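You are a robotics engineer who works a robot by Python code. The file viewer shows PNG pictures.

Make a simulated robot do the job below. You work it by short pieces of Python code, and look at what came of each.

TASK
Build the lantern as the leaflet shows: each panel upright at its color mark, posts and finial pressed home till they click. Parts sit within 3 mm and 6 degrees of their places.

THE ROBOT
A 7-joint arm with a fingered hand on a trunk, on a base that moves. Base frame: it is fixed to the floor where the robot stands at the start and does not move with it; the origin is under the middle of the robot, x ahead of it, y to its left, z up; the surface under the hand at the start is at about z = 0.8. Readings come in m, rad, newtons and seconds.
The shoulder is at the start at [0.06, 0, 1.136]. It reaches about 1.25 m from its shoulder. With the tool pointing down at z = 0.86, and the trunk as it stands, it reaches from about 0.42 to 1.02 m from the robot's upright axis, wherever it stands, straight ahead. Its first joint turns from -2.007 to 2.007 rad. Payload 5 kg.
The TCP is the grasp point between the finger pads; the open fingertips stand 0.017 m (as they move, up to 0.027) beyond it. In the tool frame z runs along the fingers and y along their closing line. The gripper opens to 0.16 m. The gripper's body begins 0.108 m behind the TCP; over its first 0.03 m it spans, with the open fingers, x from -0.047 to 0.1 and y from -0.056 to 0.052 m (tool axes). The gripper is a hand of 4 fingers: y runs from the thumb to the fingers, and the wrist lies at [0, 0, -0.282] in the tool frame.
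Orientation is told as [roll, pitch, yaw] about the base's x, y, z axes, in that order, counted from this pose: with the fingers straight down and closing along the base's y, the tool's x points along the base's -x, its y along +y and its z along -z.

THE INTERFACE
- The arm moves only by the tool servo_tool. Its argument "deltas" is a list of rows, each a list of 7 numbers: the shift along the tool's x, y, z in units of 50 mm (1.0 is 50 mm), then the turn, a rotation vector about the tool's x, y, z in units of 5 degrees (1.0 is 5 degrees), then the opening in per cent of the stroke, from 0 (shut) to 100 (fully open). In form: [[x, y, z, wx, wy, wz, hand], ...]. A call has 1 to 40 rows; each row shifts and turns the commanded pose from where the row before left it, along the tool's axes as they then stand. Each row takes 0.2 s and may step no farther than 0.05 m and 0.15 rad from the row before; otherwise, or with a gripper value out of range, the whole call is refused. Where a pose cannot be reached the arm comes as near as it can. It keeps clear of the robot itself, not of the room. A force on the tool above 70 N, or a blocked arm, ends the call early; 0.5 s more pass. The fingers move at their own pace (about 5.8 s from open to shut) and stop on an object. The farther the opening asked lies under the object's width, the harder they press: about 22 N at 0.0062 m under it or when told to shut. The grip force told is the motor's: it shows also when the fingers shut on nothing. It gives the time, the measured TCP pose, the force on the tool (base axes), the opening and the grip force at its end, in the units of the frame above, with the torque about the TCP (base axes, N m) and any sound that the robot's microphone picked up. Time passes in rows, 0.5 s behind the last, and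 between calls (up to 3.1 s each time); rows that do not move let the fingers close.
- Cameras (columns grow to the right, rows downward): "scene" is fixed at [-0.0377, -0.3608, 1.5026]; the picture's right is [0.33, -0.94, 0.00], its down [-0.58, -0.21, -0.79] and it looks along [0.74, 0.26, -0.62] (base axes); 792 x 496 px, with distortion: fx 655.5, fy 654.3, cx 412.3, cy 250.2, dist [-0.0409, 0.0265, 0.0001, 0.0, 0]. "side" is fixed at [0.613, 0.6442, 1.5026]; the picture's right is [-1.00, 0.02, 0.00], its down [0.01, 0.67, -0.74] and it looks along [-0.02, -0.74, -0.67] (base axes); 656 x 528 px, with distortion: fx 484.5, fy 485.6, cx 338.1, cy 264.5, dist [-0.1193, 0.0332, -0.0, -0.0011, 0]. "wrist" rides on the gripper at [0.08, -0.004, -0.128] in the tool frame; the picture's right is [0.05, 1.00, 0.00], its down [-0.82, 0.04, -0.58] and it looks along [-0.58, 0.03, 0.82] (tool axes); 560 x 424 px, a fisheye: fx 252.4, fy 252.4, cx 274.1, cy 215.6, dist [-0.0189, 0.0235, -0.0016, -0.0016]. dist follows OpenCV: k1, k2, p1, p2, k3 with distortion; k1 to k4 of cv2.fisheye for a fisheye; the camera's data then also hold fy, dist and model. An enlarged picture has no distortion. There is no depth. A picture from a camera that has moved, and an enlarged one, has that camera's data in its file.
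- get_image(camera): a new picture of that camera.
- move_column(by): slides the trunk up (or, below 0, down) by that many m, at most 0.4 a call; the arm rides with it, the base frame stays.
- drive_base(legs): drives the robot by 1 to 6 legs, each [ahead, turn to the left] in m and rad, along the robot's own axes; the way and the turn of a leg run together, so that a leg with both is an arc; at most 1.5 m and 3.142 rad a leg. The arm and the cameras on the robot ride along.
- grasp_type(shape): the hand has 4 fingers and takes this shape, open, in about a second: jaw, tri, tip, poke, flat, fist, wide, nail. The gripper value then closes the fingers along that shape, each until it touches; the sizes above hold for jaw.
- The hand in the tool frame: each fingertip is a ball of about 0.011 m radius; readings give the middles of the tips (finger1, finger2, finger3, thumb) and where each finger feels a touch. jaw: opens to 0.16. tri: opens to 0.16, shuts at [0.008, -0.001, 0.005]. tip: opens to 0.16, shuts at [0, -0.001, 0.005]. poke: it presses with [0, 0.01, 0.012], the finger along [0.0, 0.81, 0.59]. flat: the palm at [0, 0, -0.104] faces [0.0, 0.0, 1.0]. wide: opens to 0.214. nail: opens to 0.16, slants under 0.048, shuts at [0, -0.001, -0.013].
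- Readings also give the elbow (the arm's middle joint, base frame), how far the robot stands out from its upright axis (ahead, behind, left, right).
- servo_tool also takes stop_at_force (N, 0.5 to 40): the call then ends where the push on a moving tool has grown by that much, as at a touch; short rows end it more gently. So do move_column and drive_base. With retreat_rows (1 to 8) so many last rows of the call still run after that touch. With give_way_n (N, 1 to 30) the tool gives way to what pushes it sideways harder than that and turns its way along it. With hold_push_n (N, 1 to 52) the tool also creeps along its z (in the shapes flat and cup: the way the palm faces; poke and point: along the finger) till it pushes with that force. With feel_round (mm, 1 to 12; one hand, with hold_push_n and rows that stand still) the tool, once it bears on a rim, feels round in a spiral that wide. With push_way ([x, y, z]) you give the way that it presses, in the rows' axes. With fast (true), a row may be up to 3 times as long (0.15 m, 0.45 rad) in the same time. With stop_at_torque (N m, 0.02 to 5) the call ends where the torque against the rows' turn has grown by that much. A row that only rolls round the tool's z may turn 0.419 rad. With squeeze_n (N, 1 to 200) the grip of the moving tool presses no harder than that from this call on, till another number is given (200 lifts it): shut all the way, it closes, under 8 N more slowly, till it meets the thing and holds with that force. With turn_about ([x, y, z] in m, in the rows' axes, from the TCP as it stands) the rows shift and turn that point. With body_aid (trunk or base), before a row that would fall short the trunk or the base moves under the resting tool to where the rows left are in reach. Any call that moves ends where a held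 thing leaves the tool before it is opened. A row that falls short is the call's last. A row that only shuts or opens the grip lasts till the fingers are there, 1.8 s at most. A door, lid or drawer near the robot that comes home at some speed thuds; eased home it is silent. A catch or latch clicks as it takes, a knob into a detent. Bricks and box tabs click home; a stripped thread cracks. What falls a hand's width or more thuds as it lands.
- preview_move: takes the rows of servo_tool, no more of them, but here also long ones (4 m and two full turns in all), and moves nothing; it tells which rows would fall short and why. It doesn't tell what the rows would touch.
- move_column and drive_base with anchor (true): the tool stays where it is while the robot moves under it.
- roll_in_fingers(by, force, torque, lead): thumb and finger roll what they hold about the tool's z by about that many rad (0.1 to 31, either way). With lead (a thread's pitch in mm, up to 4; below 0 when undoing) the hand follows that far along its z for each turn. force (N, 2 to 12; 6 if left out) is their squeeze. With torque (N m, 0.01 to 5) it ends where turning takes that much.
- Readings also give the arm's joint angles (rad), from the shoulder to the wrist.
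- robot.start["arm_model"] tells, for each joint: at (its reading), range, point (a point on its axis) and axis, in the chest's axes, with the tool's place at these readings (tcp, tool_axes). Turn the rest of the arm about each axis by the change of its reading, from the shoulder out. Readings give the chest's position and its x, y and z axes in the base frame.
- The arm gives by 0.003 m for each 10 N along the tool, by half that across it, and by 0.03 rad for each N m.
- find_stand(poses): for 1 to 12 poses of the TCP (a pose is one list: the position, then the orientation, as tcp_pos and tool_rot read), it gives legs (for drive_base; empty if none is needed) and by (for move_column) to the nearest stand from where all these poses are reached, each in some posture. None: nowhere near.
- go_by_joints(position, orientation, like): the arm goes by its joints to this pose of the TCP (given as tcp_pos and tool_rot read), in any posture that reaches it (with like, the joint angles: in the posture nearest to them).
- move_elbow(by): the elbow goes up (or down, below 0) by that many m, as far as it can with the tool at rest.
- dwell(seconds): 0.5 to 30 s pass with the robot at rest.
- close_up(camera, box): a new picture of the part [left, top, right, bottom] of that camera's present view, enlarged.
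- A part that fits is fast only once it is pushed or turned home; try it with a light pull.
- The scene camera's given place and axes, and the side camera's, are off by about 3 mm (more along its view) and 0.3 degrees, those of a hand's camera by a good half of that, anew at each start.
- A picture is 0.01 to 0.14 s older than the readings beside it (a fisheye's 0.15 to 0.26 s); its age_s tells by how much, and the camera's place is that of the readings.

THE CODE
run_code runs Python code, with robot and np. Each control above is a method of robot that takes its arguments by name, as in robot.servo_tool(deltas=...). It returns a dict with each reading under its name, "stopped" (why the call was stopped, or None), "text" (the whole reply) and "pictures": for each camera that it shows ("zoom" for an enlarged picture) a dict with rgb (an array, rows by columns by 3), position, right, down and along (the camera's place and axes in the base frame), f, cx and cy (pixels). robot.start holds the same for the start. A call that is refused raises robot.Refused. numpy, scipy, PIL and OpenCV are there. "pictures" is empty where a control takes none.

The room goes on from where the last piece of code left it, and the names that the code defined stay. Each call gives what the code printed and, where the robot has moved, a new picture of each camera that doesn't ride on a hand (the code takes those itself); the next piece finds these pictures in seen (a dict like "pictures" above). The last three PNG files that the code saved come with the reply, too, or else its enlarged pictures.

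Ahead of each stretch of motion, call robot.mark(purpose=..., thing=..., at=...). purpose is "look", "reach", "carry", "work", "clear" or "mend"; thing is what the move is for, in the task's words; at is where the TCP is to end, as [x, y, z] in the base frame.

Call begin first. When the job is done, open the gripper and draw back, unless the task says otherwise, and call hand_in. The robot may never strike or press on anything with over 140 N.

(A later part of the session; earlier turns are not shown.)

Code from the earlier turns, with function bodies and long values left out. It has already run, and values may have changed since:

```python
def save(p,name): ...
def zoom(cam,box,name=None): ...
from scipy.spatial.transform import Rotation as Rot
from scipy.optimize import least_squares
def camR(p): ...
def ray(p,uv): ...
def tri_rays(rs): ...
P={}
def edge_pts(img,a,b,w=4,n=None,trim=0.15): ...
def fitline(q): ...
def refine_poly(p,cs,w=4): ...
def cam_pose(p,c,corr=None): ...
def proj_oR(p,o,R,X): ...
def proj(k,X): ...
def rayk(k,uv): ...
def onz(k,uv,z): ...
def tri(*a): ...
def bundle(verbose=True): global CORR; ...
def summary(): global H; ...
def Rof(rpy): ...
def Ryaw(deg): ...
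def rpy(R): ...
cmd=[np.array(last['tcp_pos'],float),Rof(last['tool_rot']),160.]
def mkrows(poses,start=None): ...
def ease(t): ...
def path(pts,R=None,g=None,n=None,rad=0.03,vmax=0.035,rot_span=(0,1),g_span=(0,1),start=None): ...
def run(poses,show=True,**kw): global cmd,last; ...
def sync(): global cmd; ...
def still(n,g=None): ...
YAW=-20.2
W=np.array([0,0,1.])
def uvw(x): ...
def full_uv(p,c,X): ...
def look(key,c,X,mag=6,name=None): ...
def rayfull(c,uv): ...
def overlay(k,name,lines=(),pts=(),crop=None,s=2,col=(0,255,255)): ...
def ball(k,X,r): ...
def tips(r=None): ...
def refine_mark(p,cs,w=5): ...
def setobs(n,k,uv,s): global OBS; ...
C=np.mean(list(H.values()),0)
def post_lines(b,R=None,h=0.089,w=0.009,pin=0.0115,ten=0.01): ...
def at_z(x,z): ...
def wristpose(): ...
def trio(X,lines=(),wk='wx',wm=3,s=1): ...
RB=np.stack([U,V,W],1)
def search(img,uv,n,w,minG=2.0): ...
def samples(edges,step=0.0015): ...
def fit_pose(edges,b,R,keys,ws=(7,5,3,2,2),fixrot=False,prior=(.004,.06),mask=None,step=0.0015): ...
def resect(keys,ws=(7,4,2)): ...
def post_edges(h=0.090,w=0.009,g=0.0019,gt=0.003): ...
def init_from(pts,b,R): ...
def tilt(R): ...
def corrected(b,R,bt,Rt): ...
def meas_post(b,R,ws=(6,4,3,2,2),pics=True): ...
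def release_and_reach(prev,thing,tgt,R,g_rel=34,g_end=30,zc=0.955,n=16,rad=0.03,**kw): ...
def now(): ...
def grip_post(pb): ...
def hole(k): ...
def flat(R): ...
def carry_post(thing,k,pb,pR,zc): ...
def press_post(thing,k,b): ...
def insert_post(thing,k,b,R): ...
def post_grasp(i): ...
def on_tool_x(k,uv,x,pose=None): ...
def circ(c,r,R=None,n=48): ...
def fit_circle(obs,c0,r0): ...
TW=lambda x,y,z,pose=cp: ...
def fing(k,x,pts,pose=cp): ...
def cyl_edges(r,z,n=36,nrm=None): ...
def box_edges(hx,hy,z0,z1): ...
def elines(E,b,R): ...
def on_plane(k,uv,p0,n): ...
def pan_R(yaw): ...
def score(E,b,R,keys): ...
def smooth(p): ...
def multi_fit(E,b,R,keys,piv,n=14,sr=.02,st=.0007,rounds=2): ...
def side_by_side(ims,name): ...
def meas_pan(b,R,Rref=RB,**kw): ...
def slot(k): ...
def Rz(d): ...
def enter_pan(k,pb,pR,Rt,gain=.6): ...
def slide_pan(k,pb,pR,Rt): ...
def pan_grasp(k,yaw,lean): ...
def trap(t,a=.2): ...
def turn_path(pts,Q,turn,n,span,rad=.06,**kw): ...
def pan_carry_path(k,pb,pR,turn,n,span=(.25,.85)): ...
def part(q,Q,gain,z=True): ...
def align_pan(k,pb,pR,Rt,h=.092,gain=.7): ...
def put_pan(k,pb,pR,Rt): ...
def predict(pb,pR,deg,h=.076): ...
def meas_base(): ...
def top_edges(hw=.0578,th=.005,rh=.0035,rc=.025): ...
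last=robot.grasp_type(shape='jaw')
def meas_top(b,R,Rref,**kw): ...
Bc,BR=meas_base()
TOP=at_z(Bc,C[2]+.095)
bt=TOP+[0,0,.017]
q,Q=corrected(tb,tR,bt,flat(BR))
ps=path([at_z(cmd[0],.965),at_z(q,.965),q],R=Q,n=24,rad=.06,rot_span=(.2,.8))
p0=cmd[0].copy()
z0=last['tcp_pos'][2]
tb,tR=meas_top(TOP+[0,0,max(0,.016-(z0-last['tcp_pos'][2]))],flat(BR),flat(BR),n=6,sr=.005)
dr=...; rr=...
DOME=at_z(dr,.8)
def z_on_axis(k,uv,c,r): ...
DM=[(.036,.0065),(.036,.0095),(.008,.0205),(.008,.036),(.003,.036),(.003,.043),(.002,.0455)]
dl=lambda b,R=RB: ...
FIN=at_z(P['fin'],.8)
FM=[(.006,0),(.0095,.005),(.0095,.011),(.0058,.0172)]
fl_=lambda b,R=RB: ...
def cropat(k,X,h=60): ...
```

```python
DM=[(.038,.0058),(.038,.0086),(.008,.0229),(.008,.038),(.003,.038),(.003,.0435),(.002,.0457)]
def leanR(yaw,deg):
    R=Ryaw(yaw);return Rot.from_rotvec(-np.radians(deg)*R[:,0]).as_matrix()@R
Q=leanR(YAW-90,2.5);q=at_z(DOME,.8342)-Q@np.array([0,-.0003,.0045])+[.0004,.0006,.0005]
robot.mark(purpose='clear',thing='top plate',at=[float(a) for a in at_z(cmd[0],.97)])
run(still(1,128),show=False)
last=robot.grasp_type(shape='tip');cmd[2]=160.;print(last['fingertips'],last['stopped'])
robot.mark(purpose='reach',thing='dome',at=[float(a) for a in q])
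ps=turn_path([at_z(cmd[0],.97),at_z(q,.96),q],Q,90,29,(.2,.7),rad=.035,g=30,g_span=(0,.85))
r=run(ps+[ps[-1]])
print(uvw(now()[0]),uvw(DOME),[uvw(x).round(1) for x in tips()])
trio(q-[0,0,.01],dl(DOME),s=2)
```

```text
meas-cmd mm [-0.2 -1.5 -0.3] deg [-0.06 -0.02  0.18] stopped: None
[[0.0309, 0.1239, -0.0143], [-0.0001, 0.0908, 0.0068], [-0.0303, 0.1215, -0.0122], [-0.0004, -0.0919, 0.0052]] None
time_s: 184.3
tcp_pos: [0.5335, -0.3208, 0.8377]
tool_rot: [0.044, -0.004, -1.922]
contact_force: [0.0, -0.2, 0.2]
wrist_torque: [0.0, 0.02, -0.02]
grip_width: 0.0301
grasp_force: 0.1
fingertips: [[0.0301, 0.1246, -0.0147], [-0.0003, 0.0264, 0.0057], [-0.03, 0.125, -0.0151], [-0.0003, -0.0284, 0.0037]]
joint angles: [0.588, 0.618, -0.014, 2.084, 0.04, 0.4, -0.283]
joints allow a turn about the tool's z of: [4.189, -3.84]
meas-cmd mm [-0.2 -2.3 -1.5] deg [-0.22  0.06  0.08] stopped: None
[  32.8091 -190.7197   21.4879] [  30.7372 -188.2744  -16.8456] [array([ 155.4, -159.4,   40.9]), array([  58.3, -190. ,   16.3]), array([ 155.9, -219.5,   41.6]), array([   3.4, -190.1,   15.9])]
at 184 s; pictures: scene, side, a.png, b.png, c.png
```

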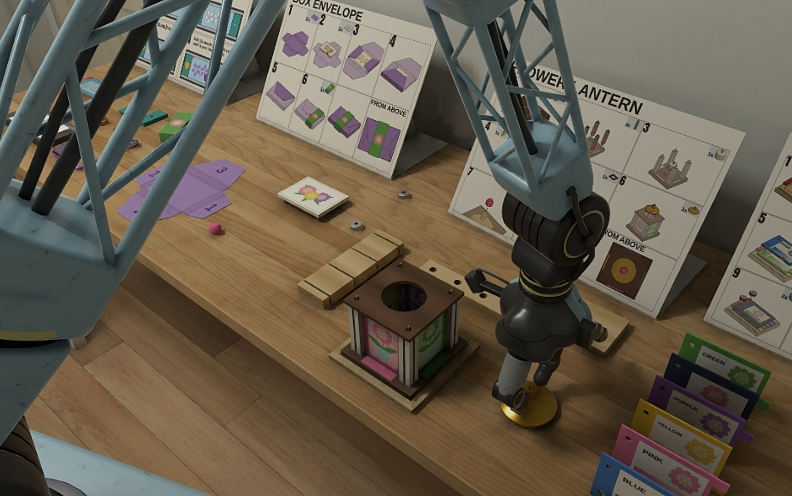

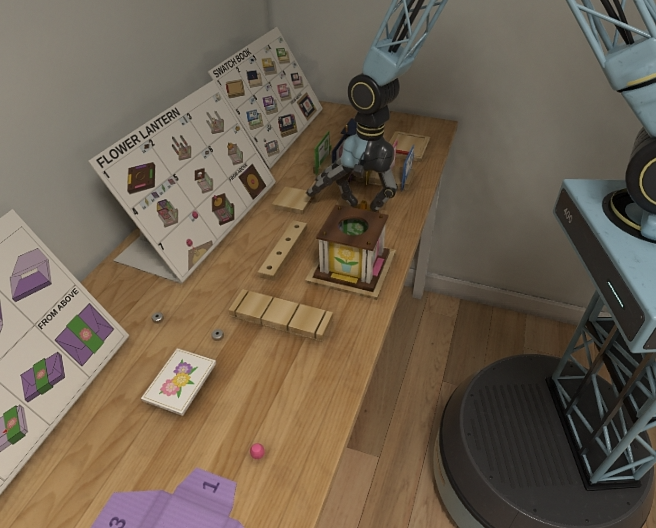

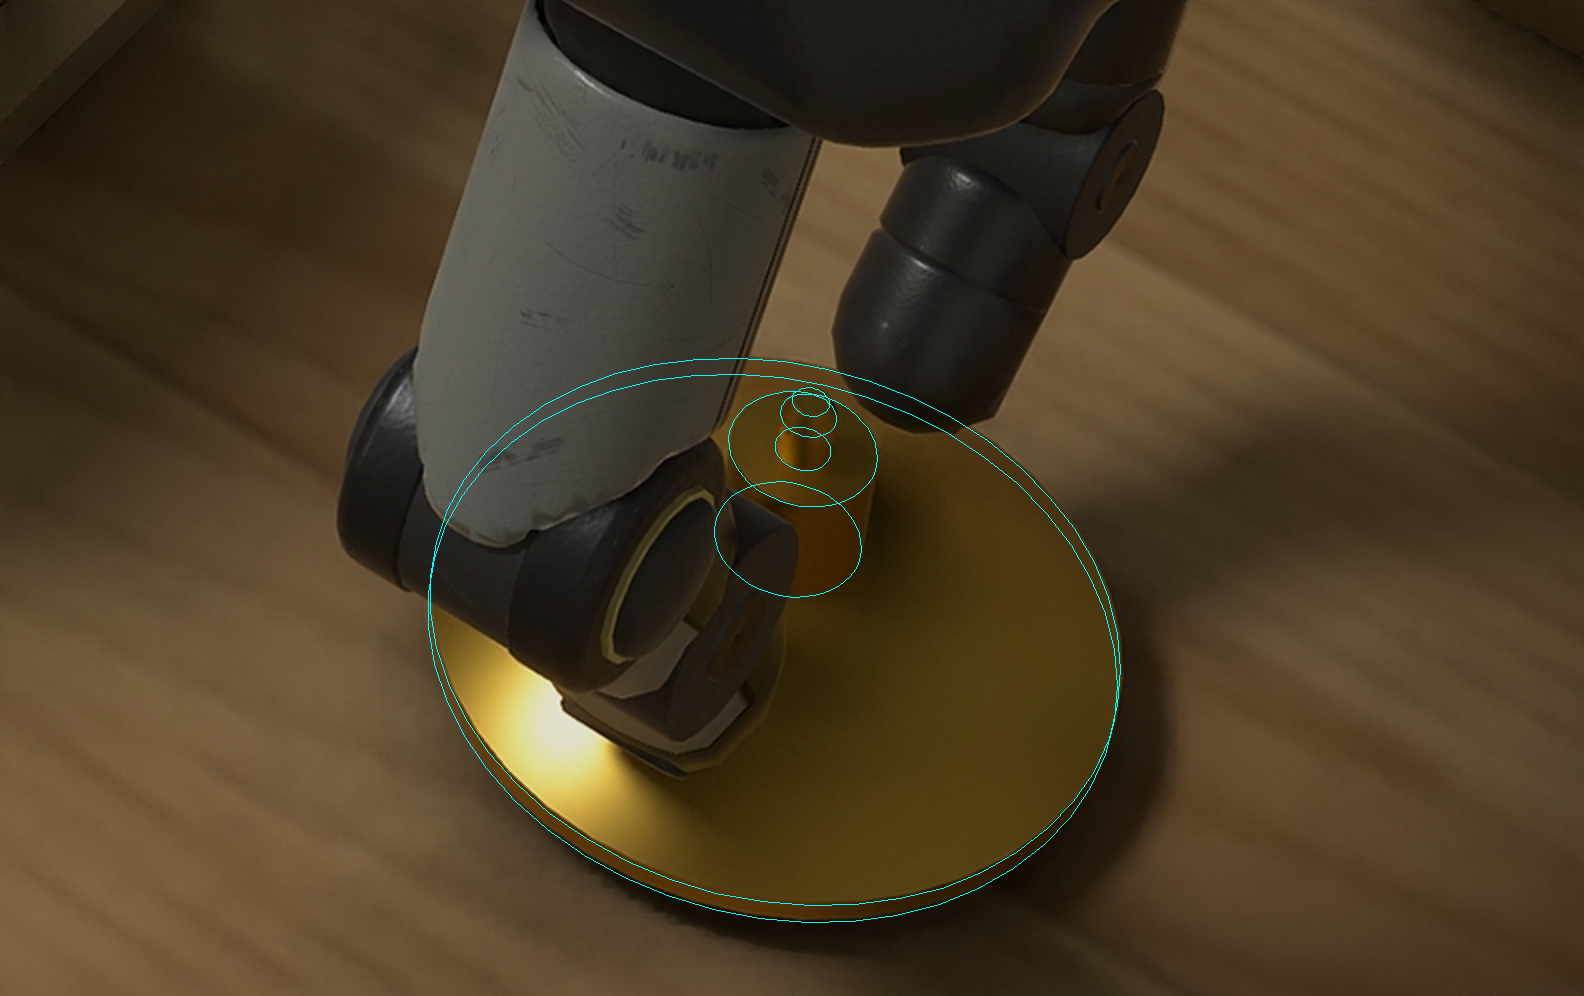

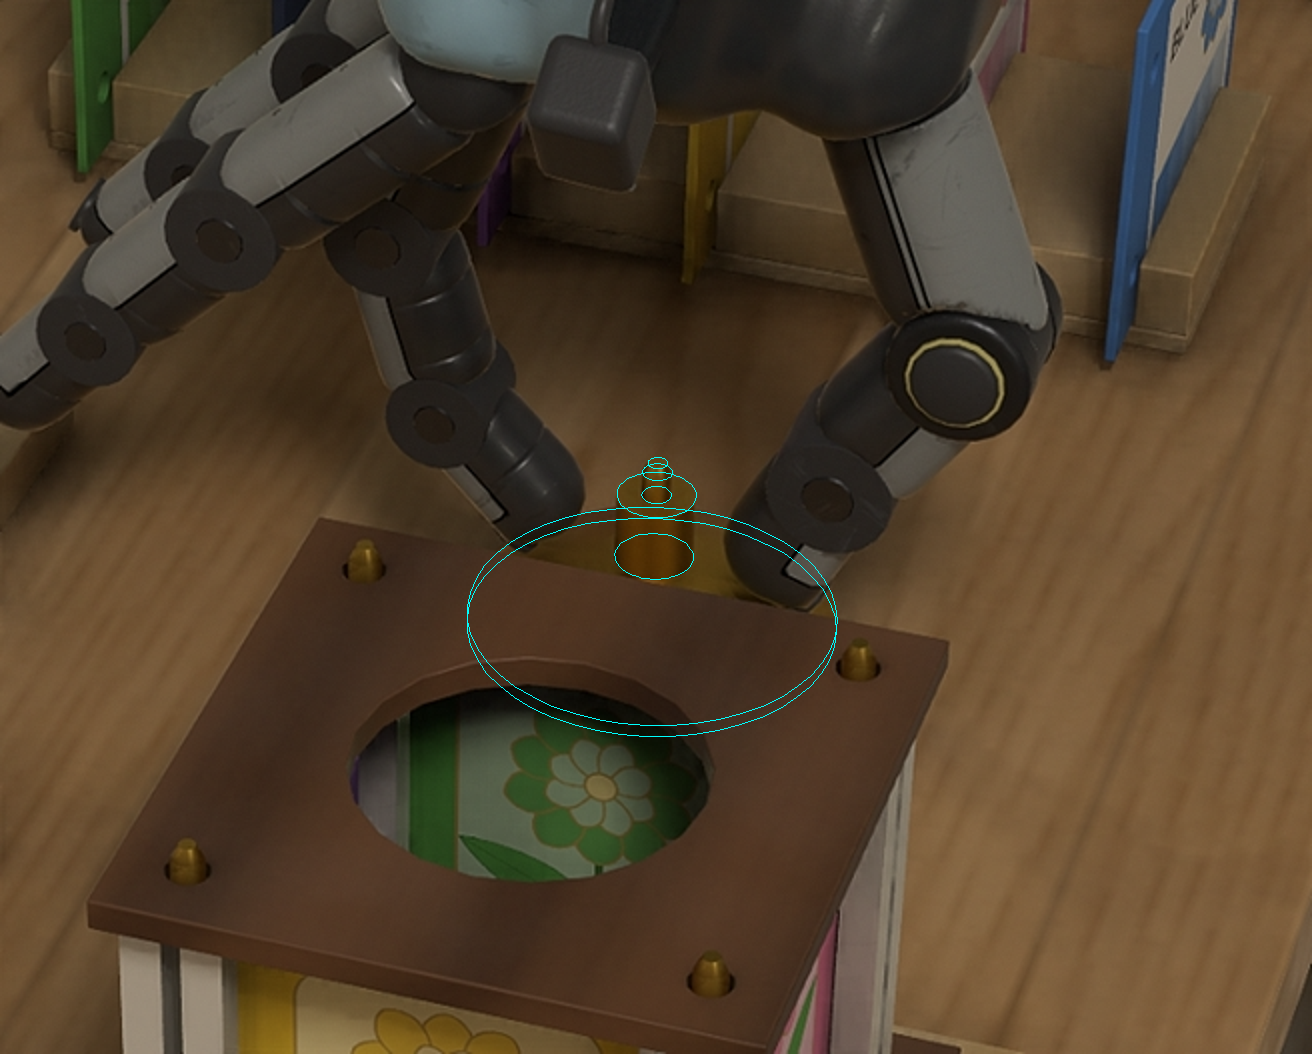

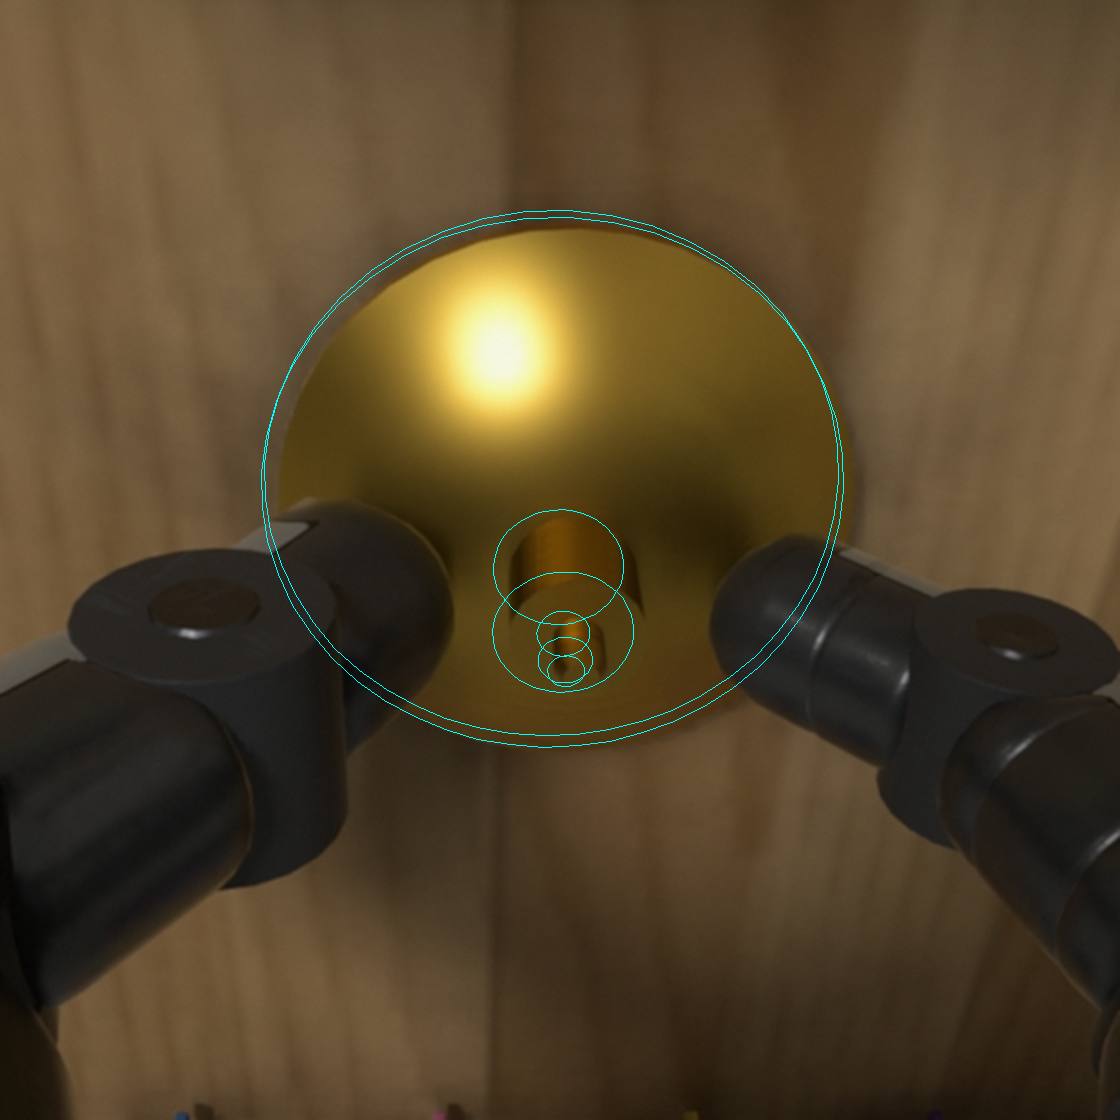

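```python
def ring(r,z,n,kind):
    c=circ(np.array([0,0,z]),r,n=n);E=[]
    for a,b in zip(c[:-1],c[1:]):
        m=(a+b)/2;m[2]=0;m/=np.linalg.norm(m);E.append((a,b,[W] if kind=='top' else [m] if kind=='front' else [-m]))
    return E
DE=ring(.038,.0058,60,'front')+ring(.038,.0086,60,'top')+ring(.008,.0229,20,'front')+ring(.008,.038,24,'top')+ring(.003,.038,10,'front')+ring(.002,.0457,8,'top')
def meas_dome(b,R,**kw):
    for c in('scene','side'): look('t_'+c,c,b+[0,0,.02])
    b,R=multi_fit(DE,b,R,['t_scene','t_side'],np.array([0,0,.034]),**kw)
    print(' dome uvw',uvw(b).round(2),'axis',np.degrees(RB.T@R[:,2])[:2].round(2))
    side_by_side([overlay('t_'+c,None,dl(b,R),crop=cropat('t_'+c,b+[0,0,.02],220),s=2) for c in('scene','side')],'a.png')
    return b,R
r=run(still(3,0),squeeze_n=14)
db,dR=meas_dome(DOME+[0,0,.0005],RB,n=6,sr=.01)
look('t_w','wx',cmd[0]-[0,0,.01],3,'c.png');
```

```text
time_s: 186.6
tcp_pos: [0.5345, -0.3215, 0.8393]
tool_rot: [0.044, -0.004, -1.923]
contact_force: [0.5, -1.5, 1.9]
mean force: [-0.15, -0.11, 1.73]
wrist_torque: [-0.03, 0.0, 0.02]
grip_width: 0.011
grasp_force: 13.7
fingertips: [[0.03, 0.1017, 0.0011], [0.0005, 0.018, 0.0067], [-0.0299, 0.103, 0.0015], [-0.0005, -0.0165, 0.0037]]
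touch: [-, [0.0005, 0.0116, 0.0105], -, [0.0017, -0.0093, 0.0082]]
joint angles: [0.586, 0.616, -0.014, 2.084, 0.04, 0.4, -0.283]
joints allow a turn about the tool's z of: [4.189, -3.84]
meas-cmd mm [ 0.8 -3.   0.1] deg [-0.22  0.06  0.02] stopped: None
 score (237, {'t_scene': (155, 268), 't_side': (82, 268)})
 dome uvw [  33.88 -188.06  -16.83] axis [0.05 0.19]
at 187 s; pictures: scene, side, a.png, c.png
```

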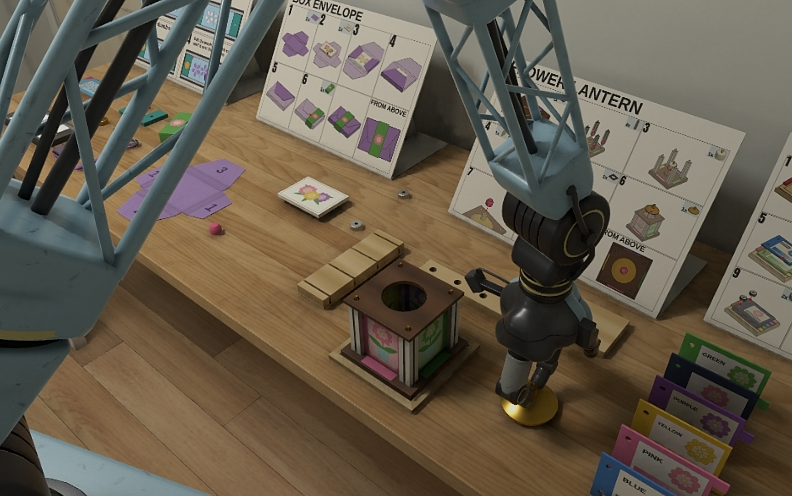

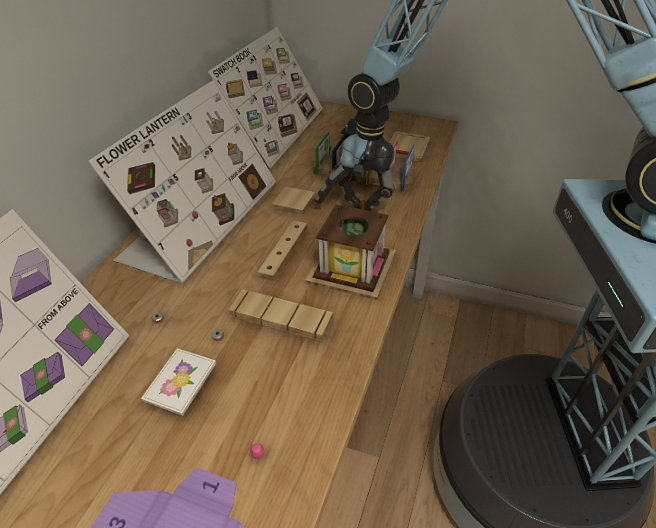

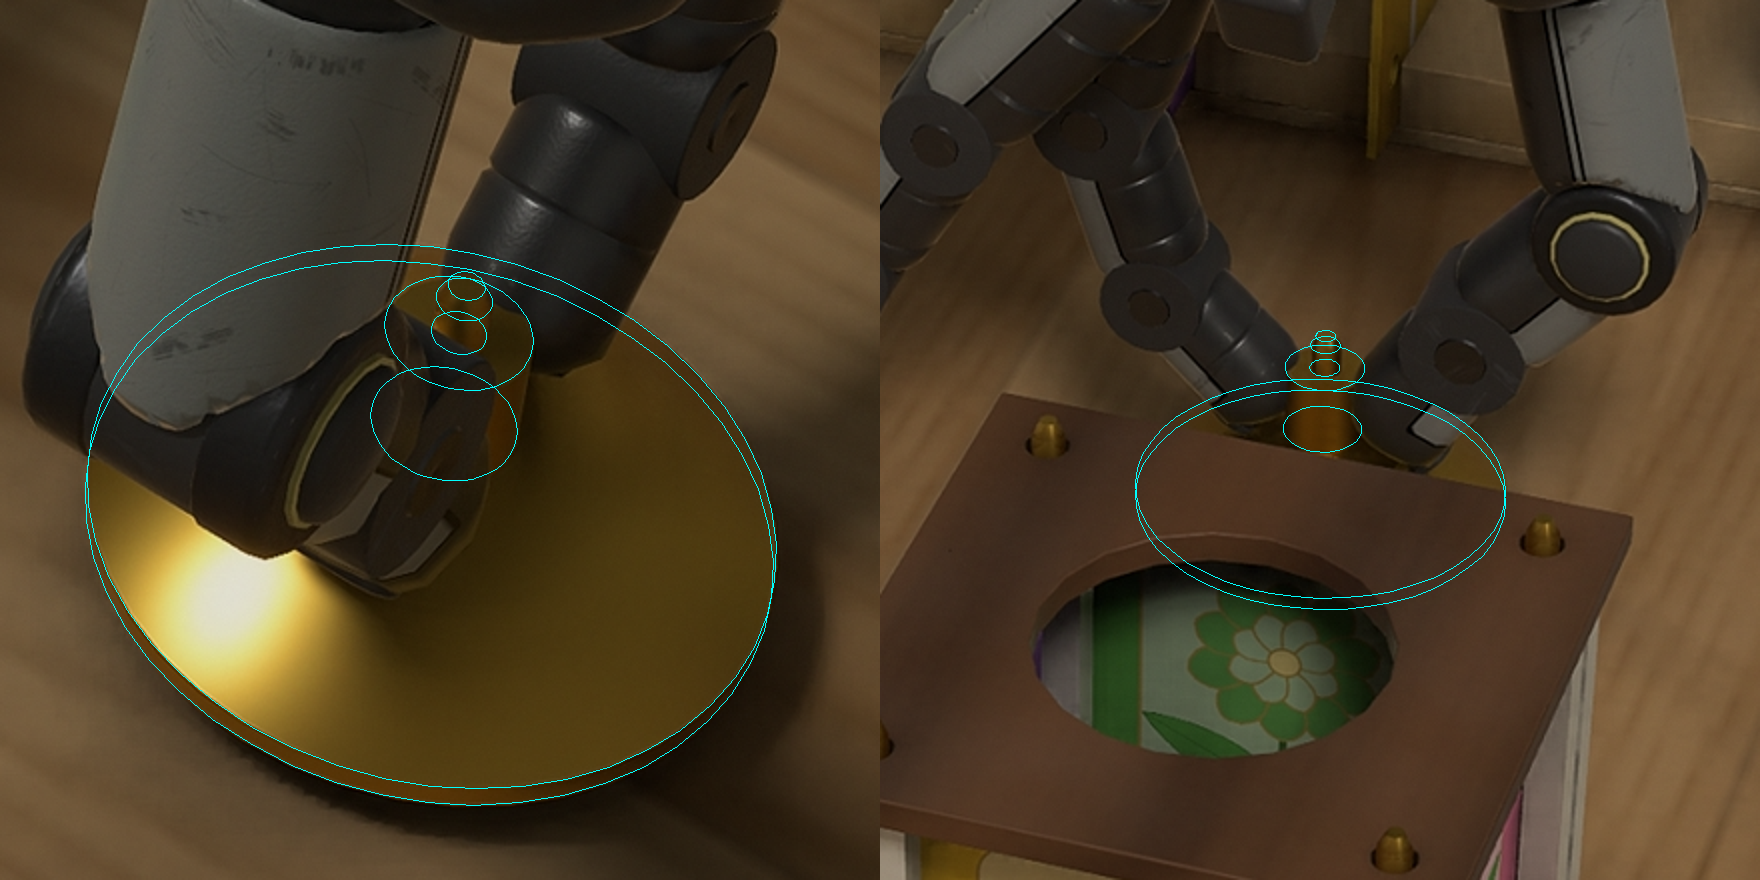

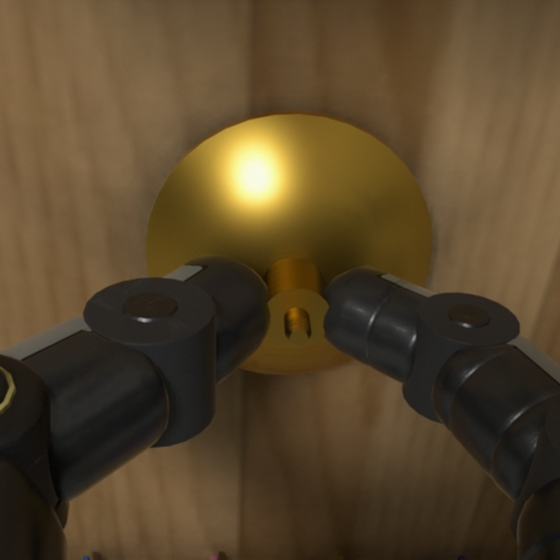

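```python
tb,tR=meas_top(TOP+[0,0,.0007],flat(BR),flat(BR),n=4,sr=.003)
SEAT=at_z(tb,tb[2]-.0058)
robot.mark(purpose='carry',thing='dome',at=[float(a) for a in SEAT+cmd[0]-db])
p0=cmd[0].copy()
r=run([(p0+[0,0,z],cmd[1],0) for z in(.002,.007,.014,.02)])
db,dR=meas_dome(db+[0,0,.0195],dR,n=8,sr=.02)
look('t_w','wx',cmd[0]-[0,0,.01],3,'c.png');
```

```text
score (1077, {'t_scene': (517, 675), 't_side': (560, 675)})
 plate uvw [-0.81 -0.07 95.75] tilt(uvw axes) [-0.14  0.02  0.05]
time_s: 187.9
tcp_pos: [0.5333, -0.3205, 0.8592]
tool_rot: [0.044, -0.004, -1.923]
contact_force: [0.0, 0.3, -0.1]
wrist_torque: [-0.01, 0.0, 0.01]
grip_width: 0.0105
grasp_force: 14.0
fingertips: [[0.0299, 0.0947, 0.0043], [0.0005, 0.018, 0.0067], [-0.0305, 0.0951, 0.0045], [-0.0005, -0.0165, 0.0037]]
touch: [-, [0.0002, 0.0107, 0.0075], -, [0.001, -0.0073, 0.0067]]
joint angles: [0.585, 0.581, -0.016, 2.084, 0.038, 0.433, -0.281]
joints allow a turn about the tool's z of: [4.189, -3.665]
meas-cmd mm [-0.4 -2.  -0. ] deg [-0.22  0.06  0.02] stopped: None
 score (269, {'t_scene': (161, 266), 't_side': (108, 268)})
 dome uvw [  34.12 -187.77    1.79] axis [-0.33  0.12]
at 188 s; pictures: scene, side, b.png, a.png, c.png
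```

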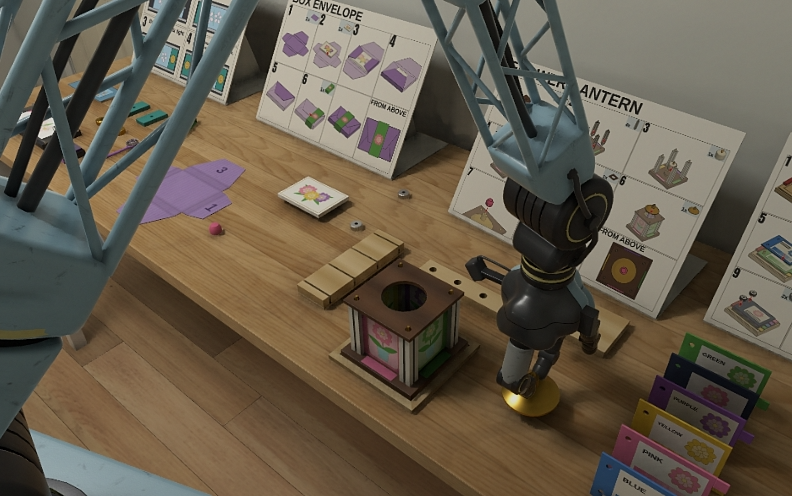

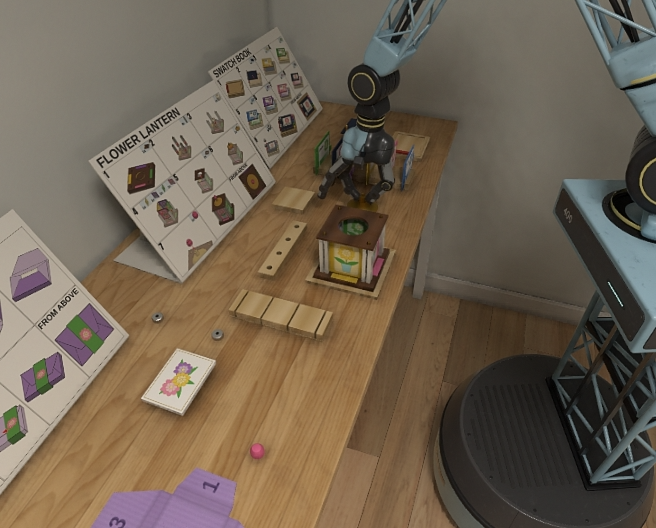

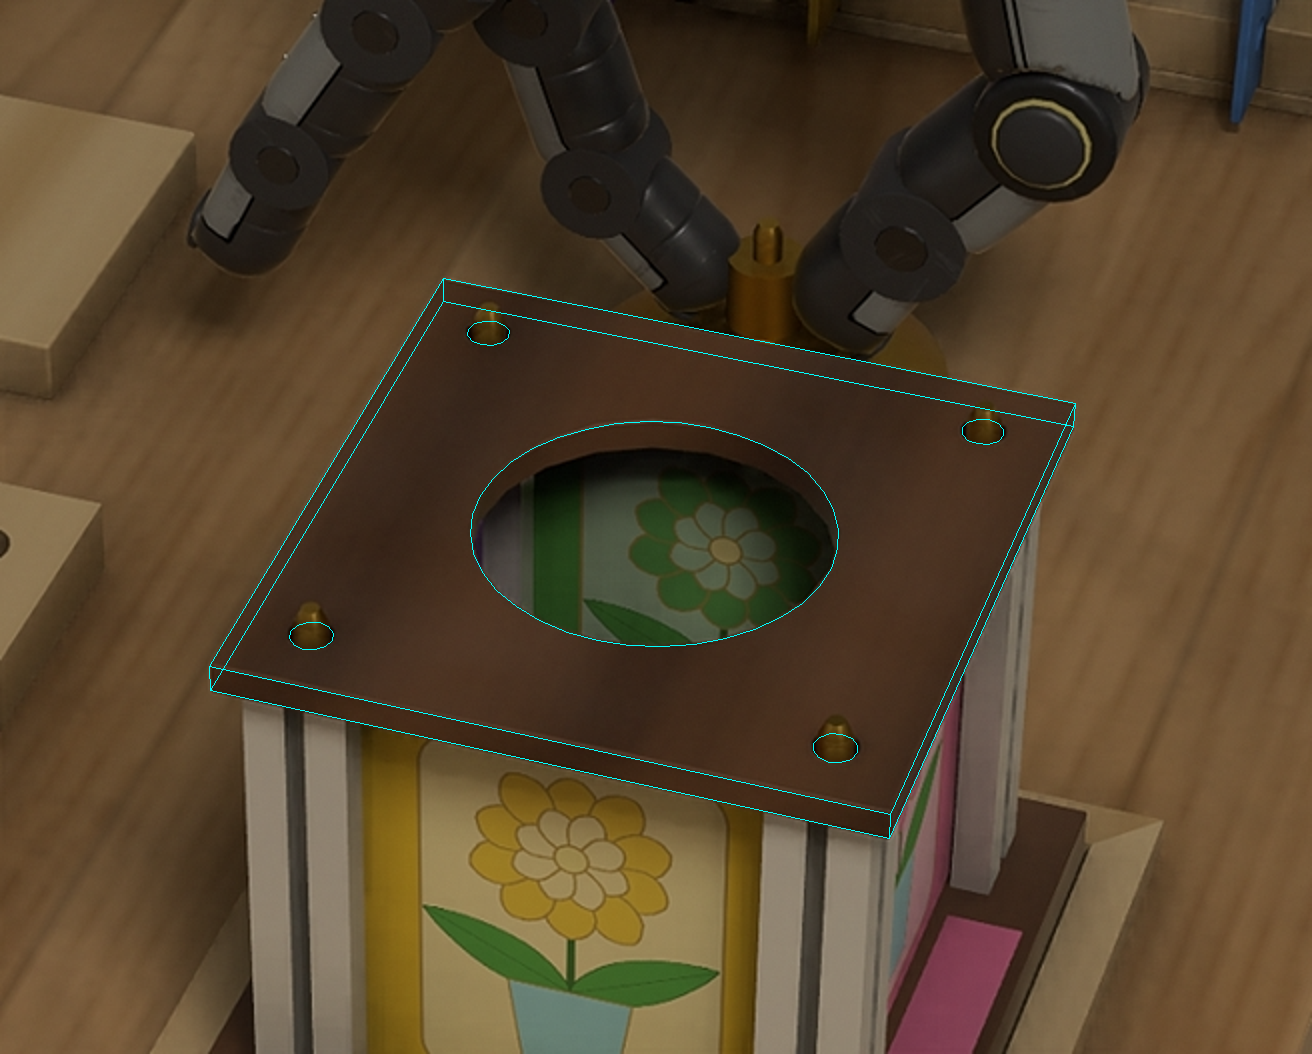

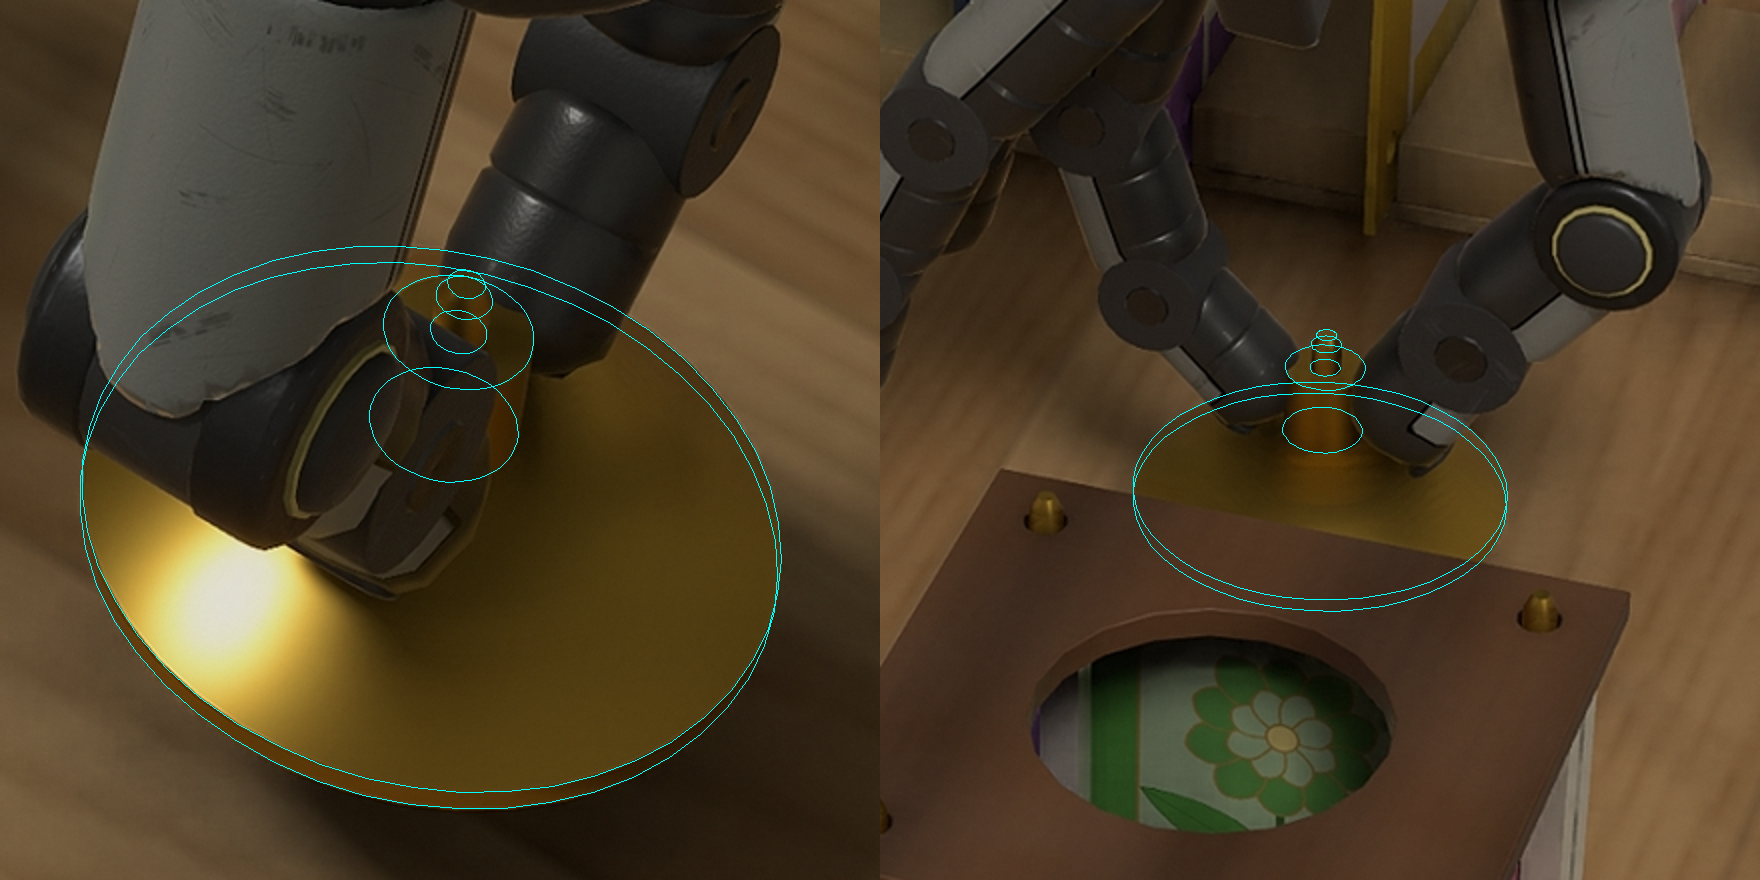

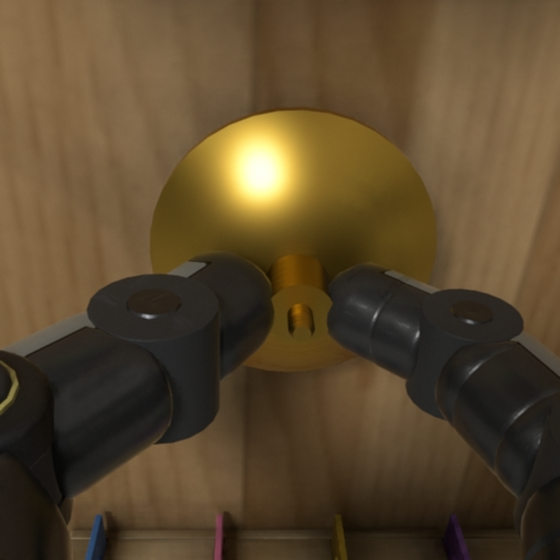

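```python
def upright(R):
    a=np.cross(R[:,2],W);return Rot.from_rotvec(a).as_matrix()@R
bt=SEAT+[0,0,.0115];q,Q=corrected(db,dR,bt,upright(dR))
ps=path([at_z(cmd[0],.987),at_z(q,.987),q],R=Q,n=21,rad=.045)
r=run(ps+[ps[-1]])
db,dR=meas_dome(bt,upright(dR),n=8,sr=.015);print('off',RB.T@(db-SEAT)*1000)
look('t_w','wx',cmd[0]-[0,0,.02],3,'c.png');
```

```text
time_s: 192.5
tcp_pos: [0.5658, -0.1314, 0.9582]
tool_rot: [0.04, 0.002, -1.923]
contact_force: [-0.2, 0.0, 0.6]
wrist_torque: [-0.02, -0.04, -0.02]
grip_width: 0.0105
grasp_force: 14.4
fingertips: [[0.0299, 0.0947, 0.0043], [0.0005, 0.018, 0.0067], [-0.0305, 0.0951, 0.0045], [-0.0005, -0.0165, 0.0037]]
touch: [-, [0.0008, 0.0111, 0.0074], -, [0.0016, -0.0086, 0.0065]]
joint angles: [0.284, 0.346, 0.037, 2.182, -0.026, 0.576, 0.122]
joints allow a turn about the tool's z of: [4.014, -4.189]
meas-cmd mm [-0.1 -0.9 -0.7] deg [-0.05 -0.12  0.02] stopped: None
 score (334, {'t_scene': (158, 268), 't_side': (176, 268)})
 dome uvw [ -1.29   0.49 101.93] axis [-0.41 -0.32]
off [-0.486   0.5573 11.9768]
at 193 s; pictures: scene, side, a.png, c.png
```

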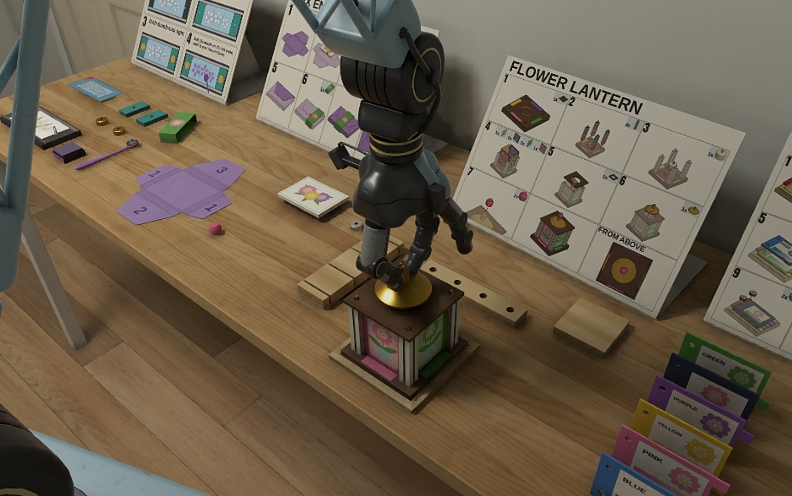

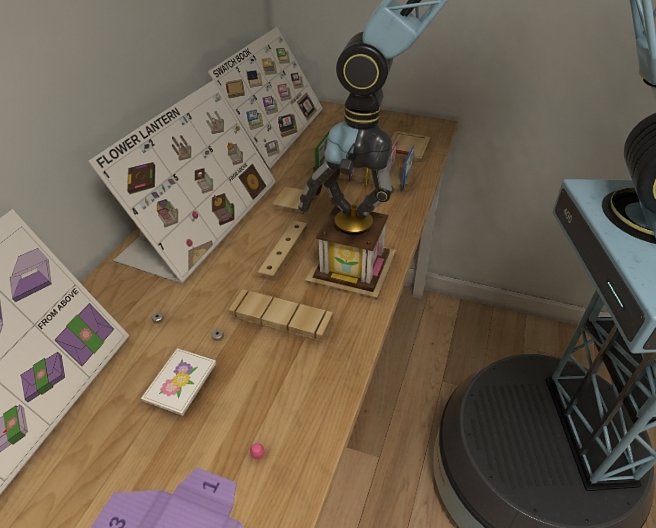

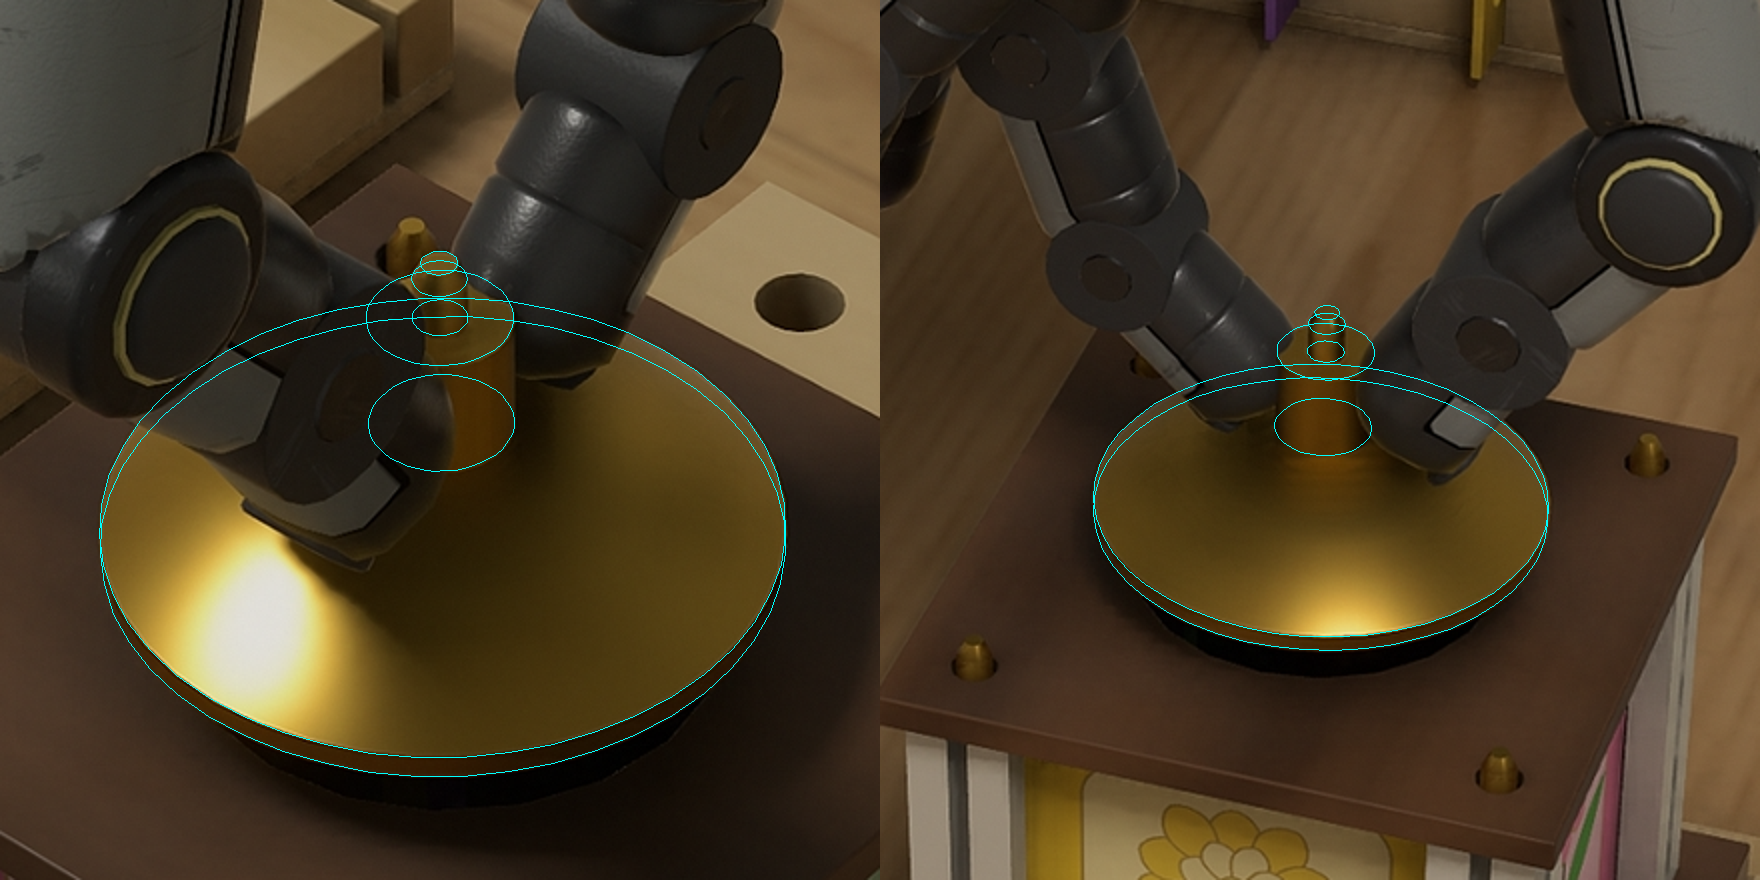

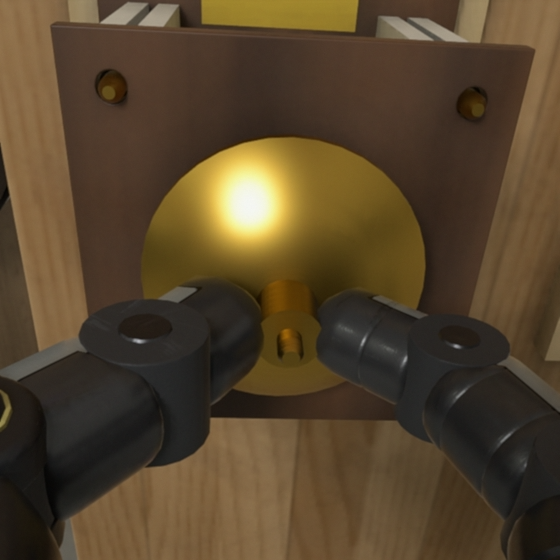

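```python
d=SEAT-db;d[2]=0;p0=cmd[0]+.4*d;z0=last['tcp_pos'][2]
r=run([(p0-[0,0,z],cmd[1],0) for z in(.002,.0045,.007,.009,.011,.0128)],stop_at_force=4)
db,dR=meas_dome(SEAT+[0,0,max(0,.012-(z0-last['tcp_pos'][2]))],upright(dR),n=8,sr=.01);print('off',RB.T@(db-SEAT)*1000)
FM=[(.009,0),(.011,.003),(.011,.0115),(.007,.0175)]
side_by_side([overlay(k,None,L,crop=cropat(k,FIN+[0,0,.009]),s=4) for L in([],fl_(FIN)) for k in('f_s','f_d')],'b.png')
```

```text
time_s: 194.4
tcp_pos: [0.5656, -0.1316, 0.9457]
tool_rot: [0.04, 0.002, -1.923]
contact_force: [0.1, 0.3, 0.3]
wrist_torque: [-0.01, 0.04, 0.0]
grip_width: 0.0108
grasp_force: 13.8
fingertips: [[0.0299, 0.0947, 0.0043], [0.0005, 0.018, 0.0067], [-0.0305, 0.0951, 0.0045], [-0.0005, -0.0165, 0.0037]]
touch: [-, [0.001, 0.0118, 0.009], -, [0.0011, -0.0086, 0.0079]]
joint angles: [0.284, 0.365, 0.035, 2.185, -0.026, 0.552, 0.122]
joints allow a turn about the tool's z of: [4.014, -4.189]
stopped in row 6: the force on the tool changed by as much as was asked; the commanded pose now lies on the row's line, as far along as the tool got
meas-cmd mm [-0.4 -0.8 -0.4] deg [-0.05 -0.12  0.02] stopped: stopped in row 6: the force on the tool changed by as much as was asked; the commanded pose now lies on the row's line, as far along as the tool got
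 score (364, {'t_scene': (168, 270), 't_side': (196, 268)})
 dome uvw [-0.57  0.1  90.31] axis [ 0.04 -0.  ]
off [0.234  0.1733 0.3544]
at 194 s; pictures: scene, side, a.png, b.png
```

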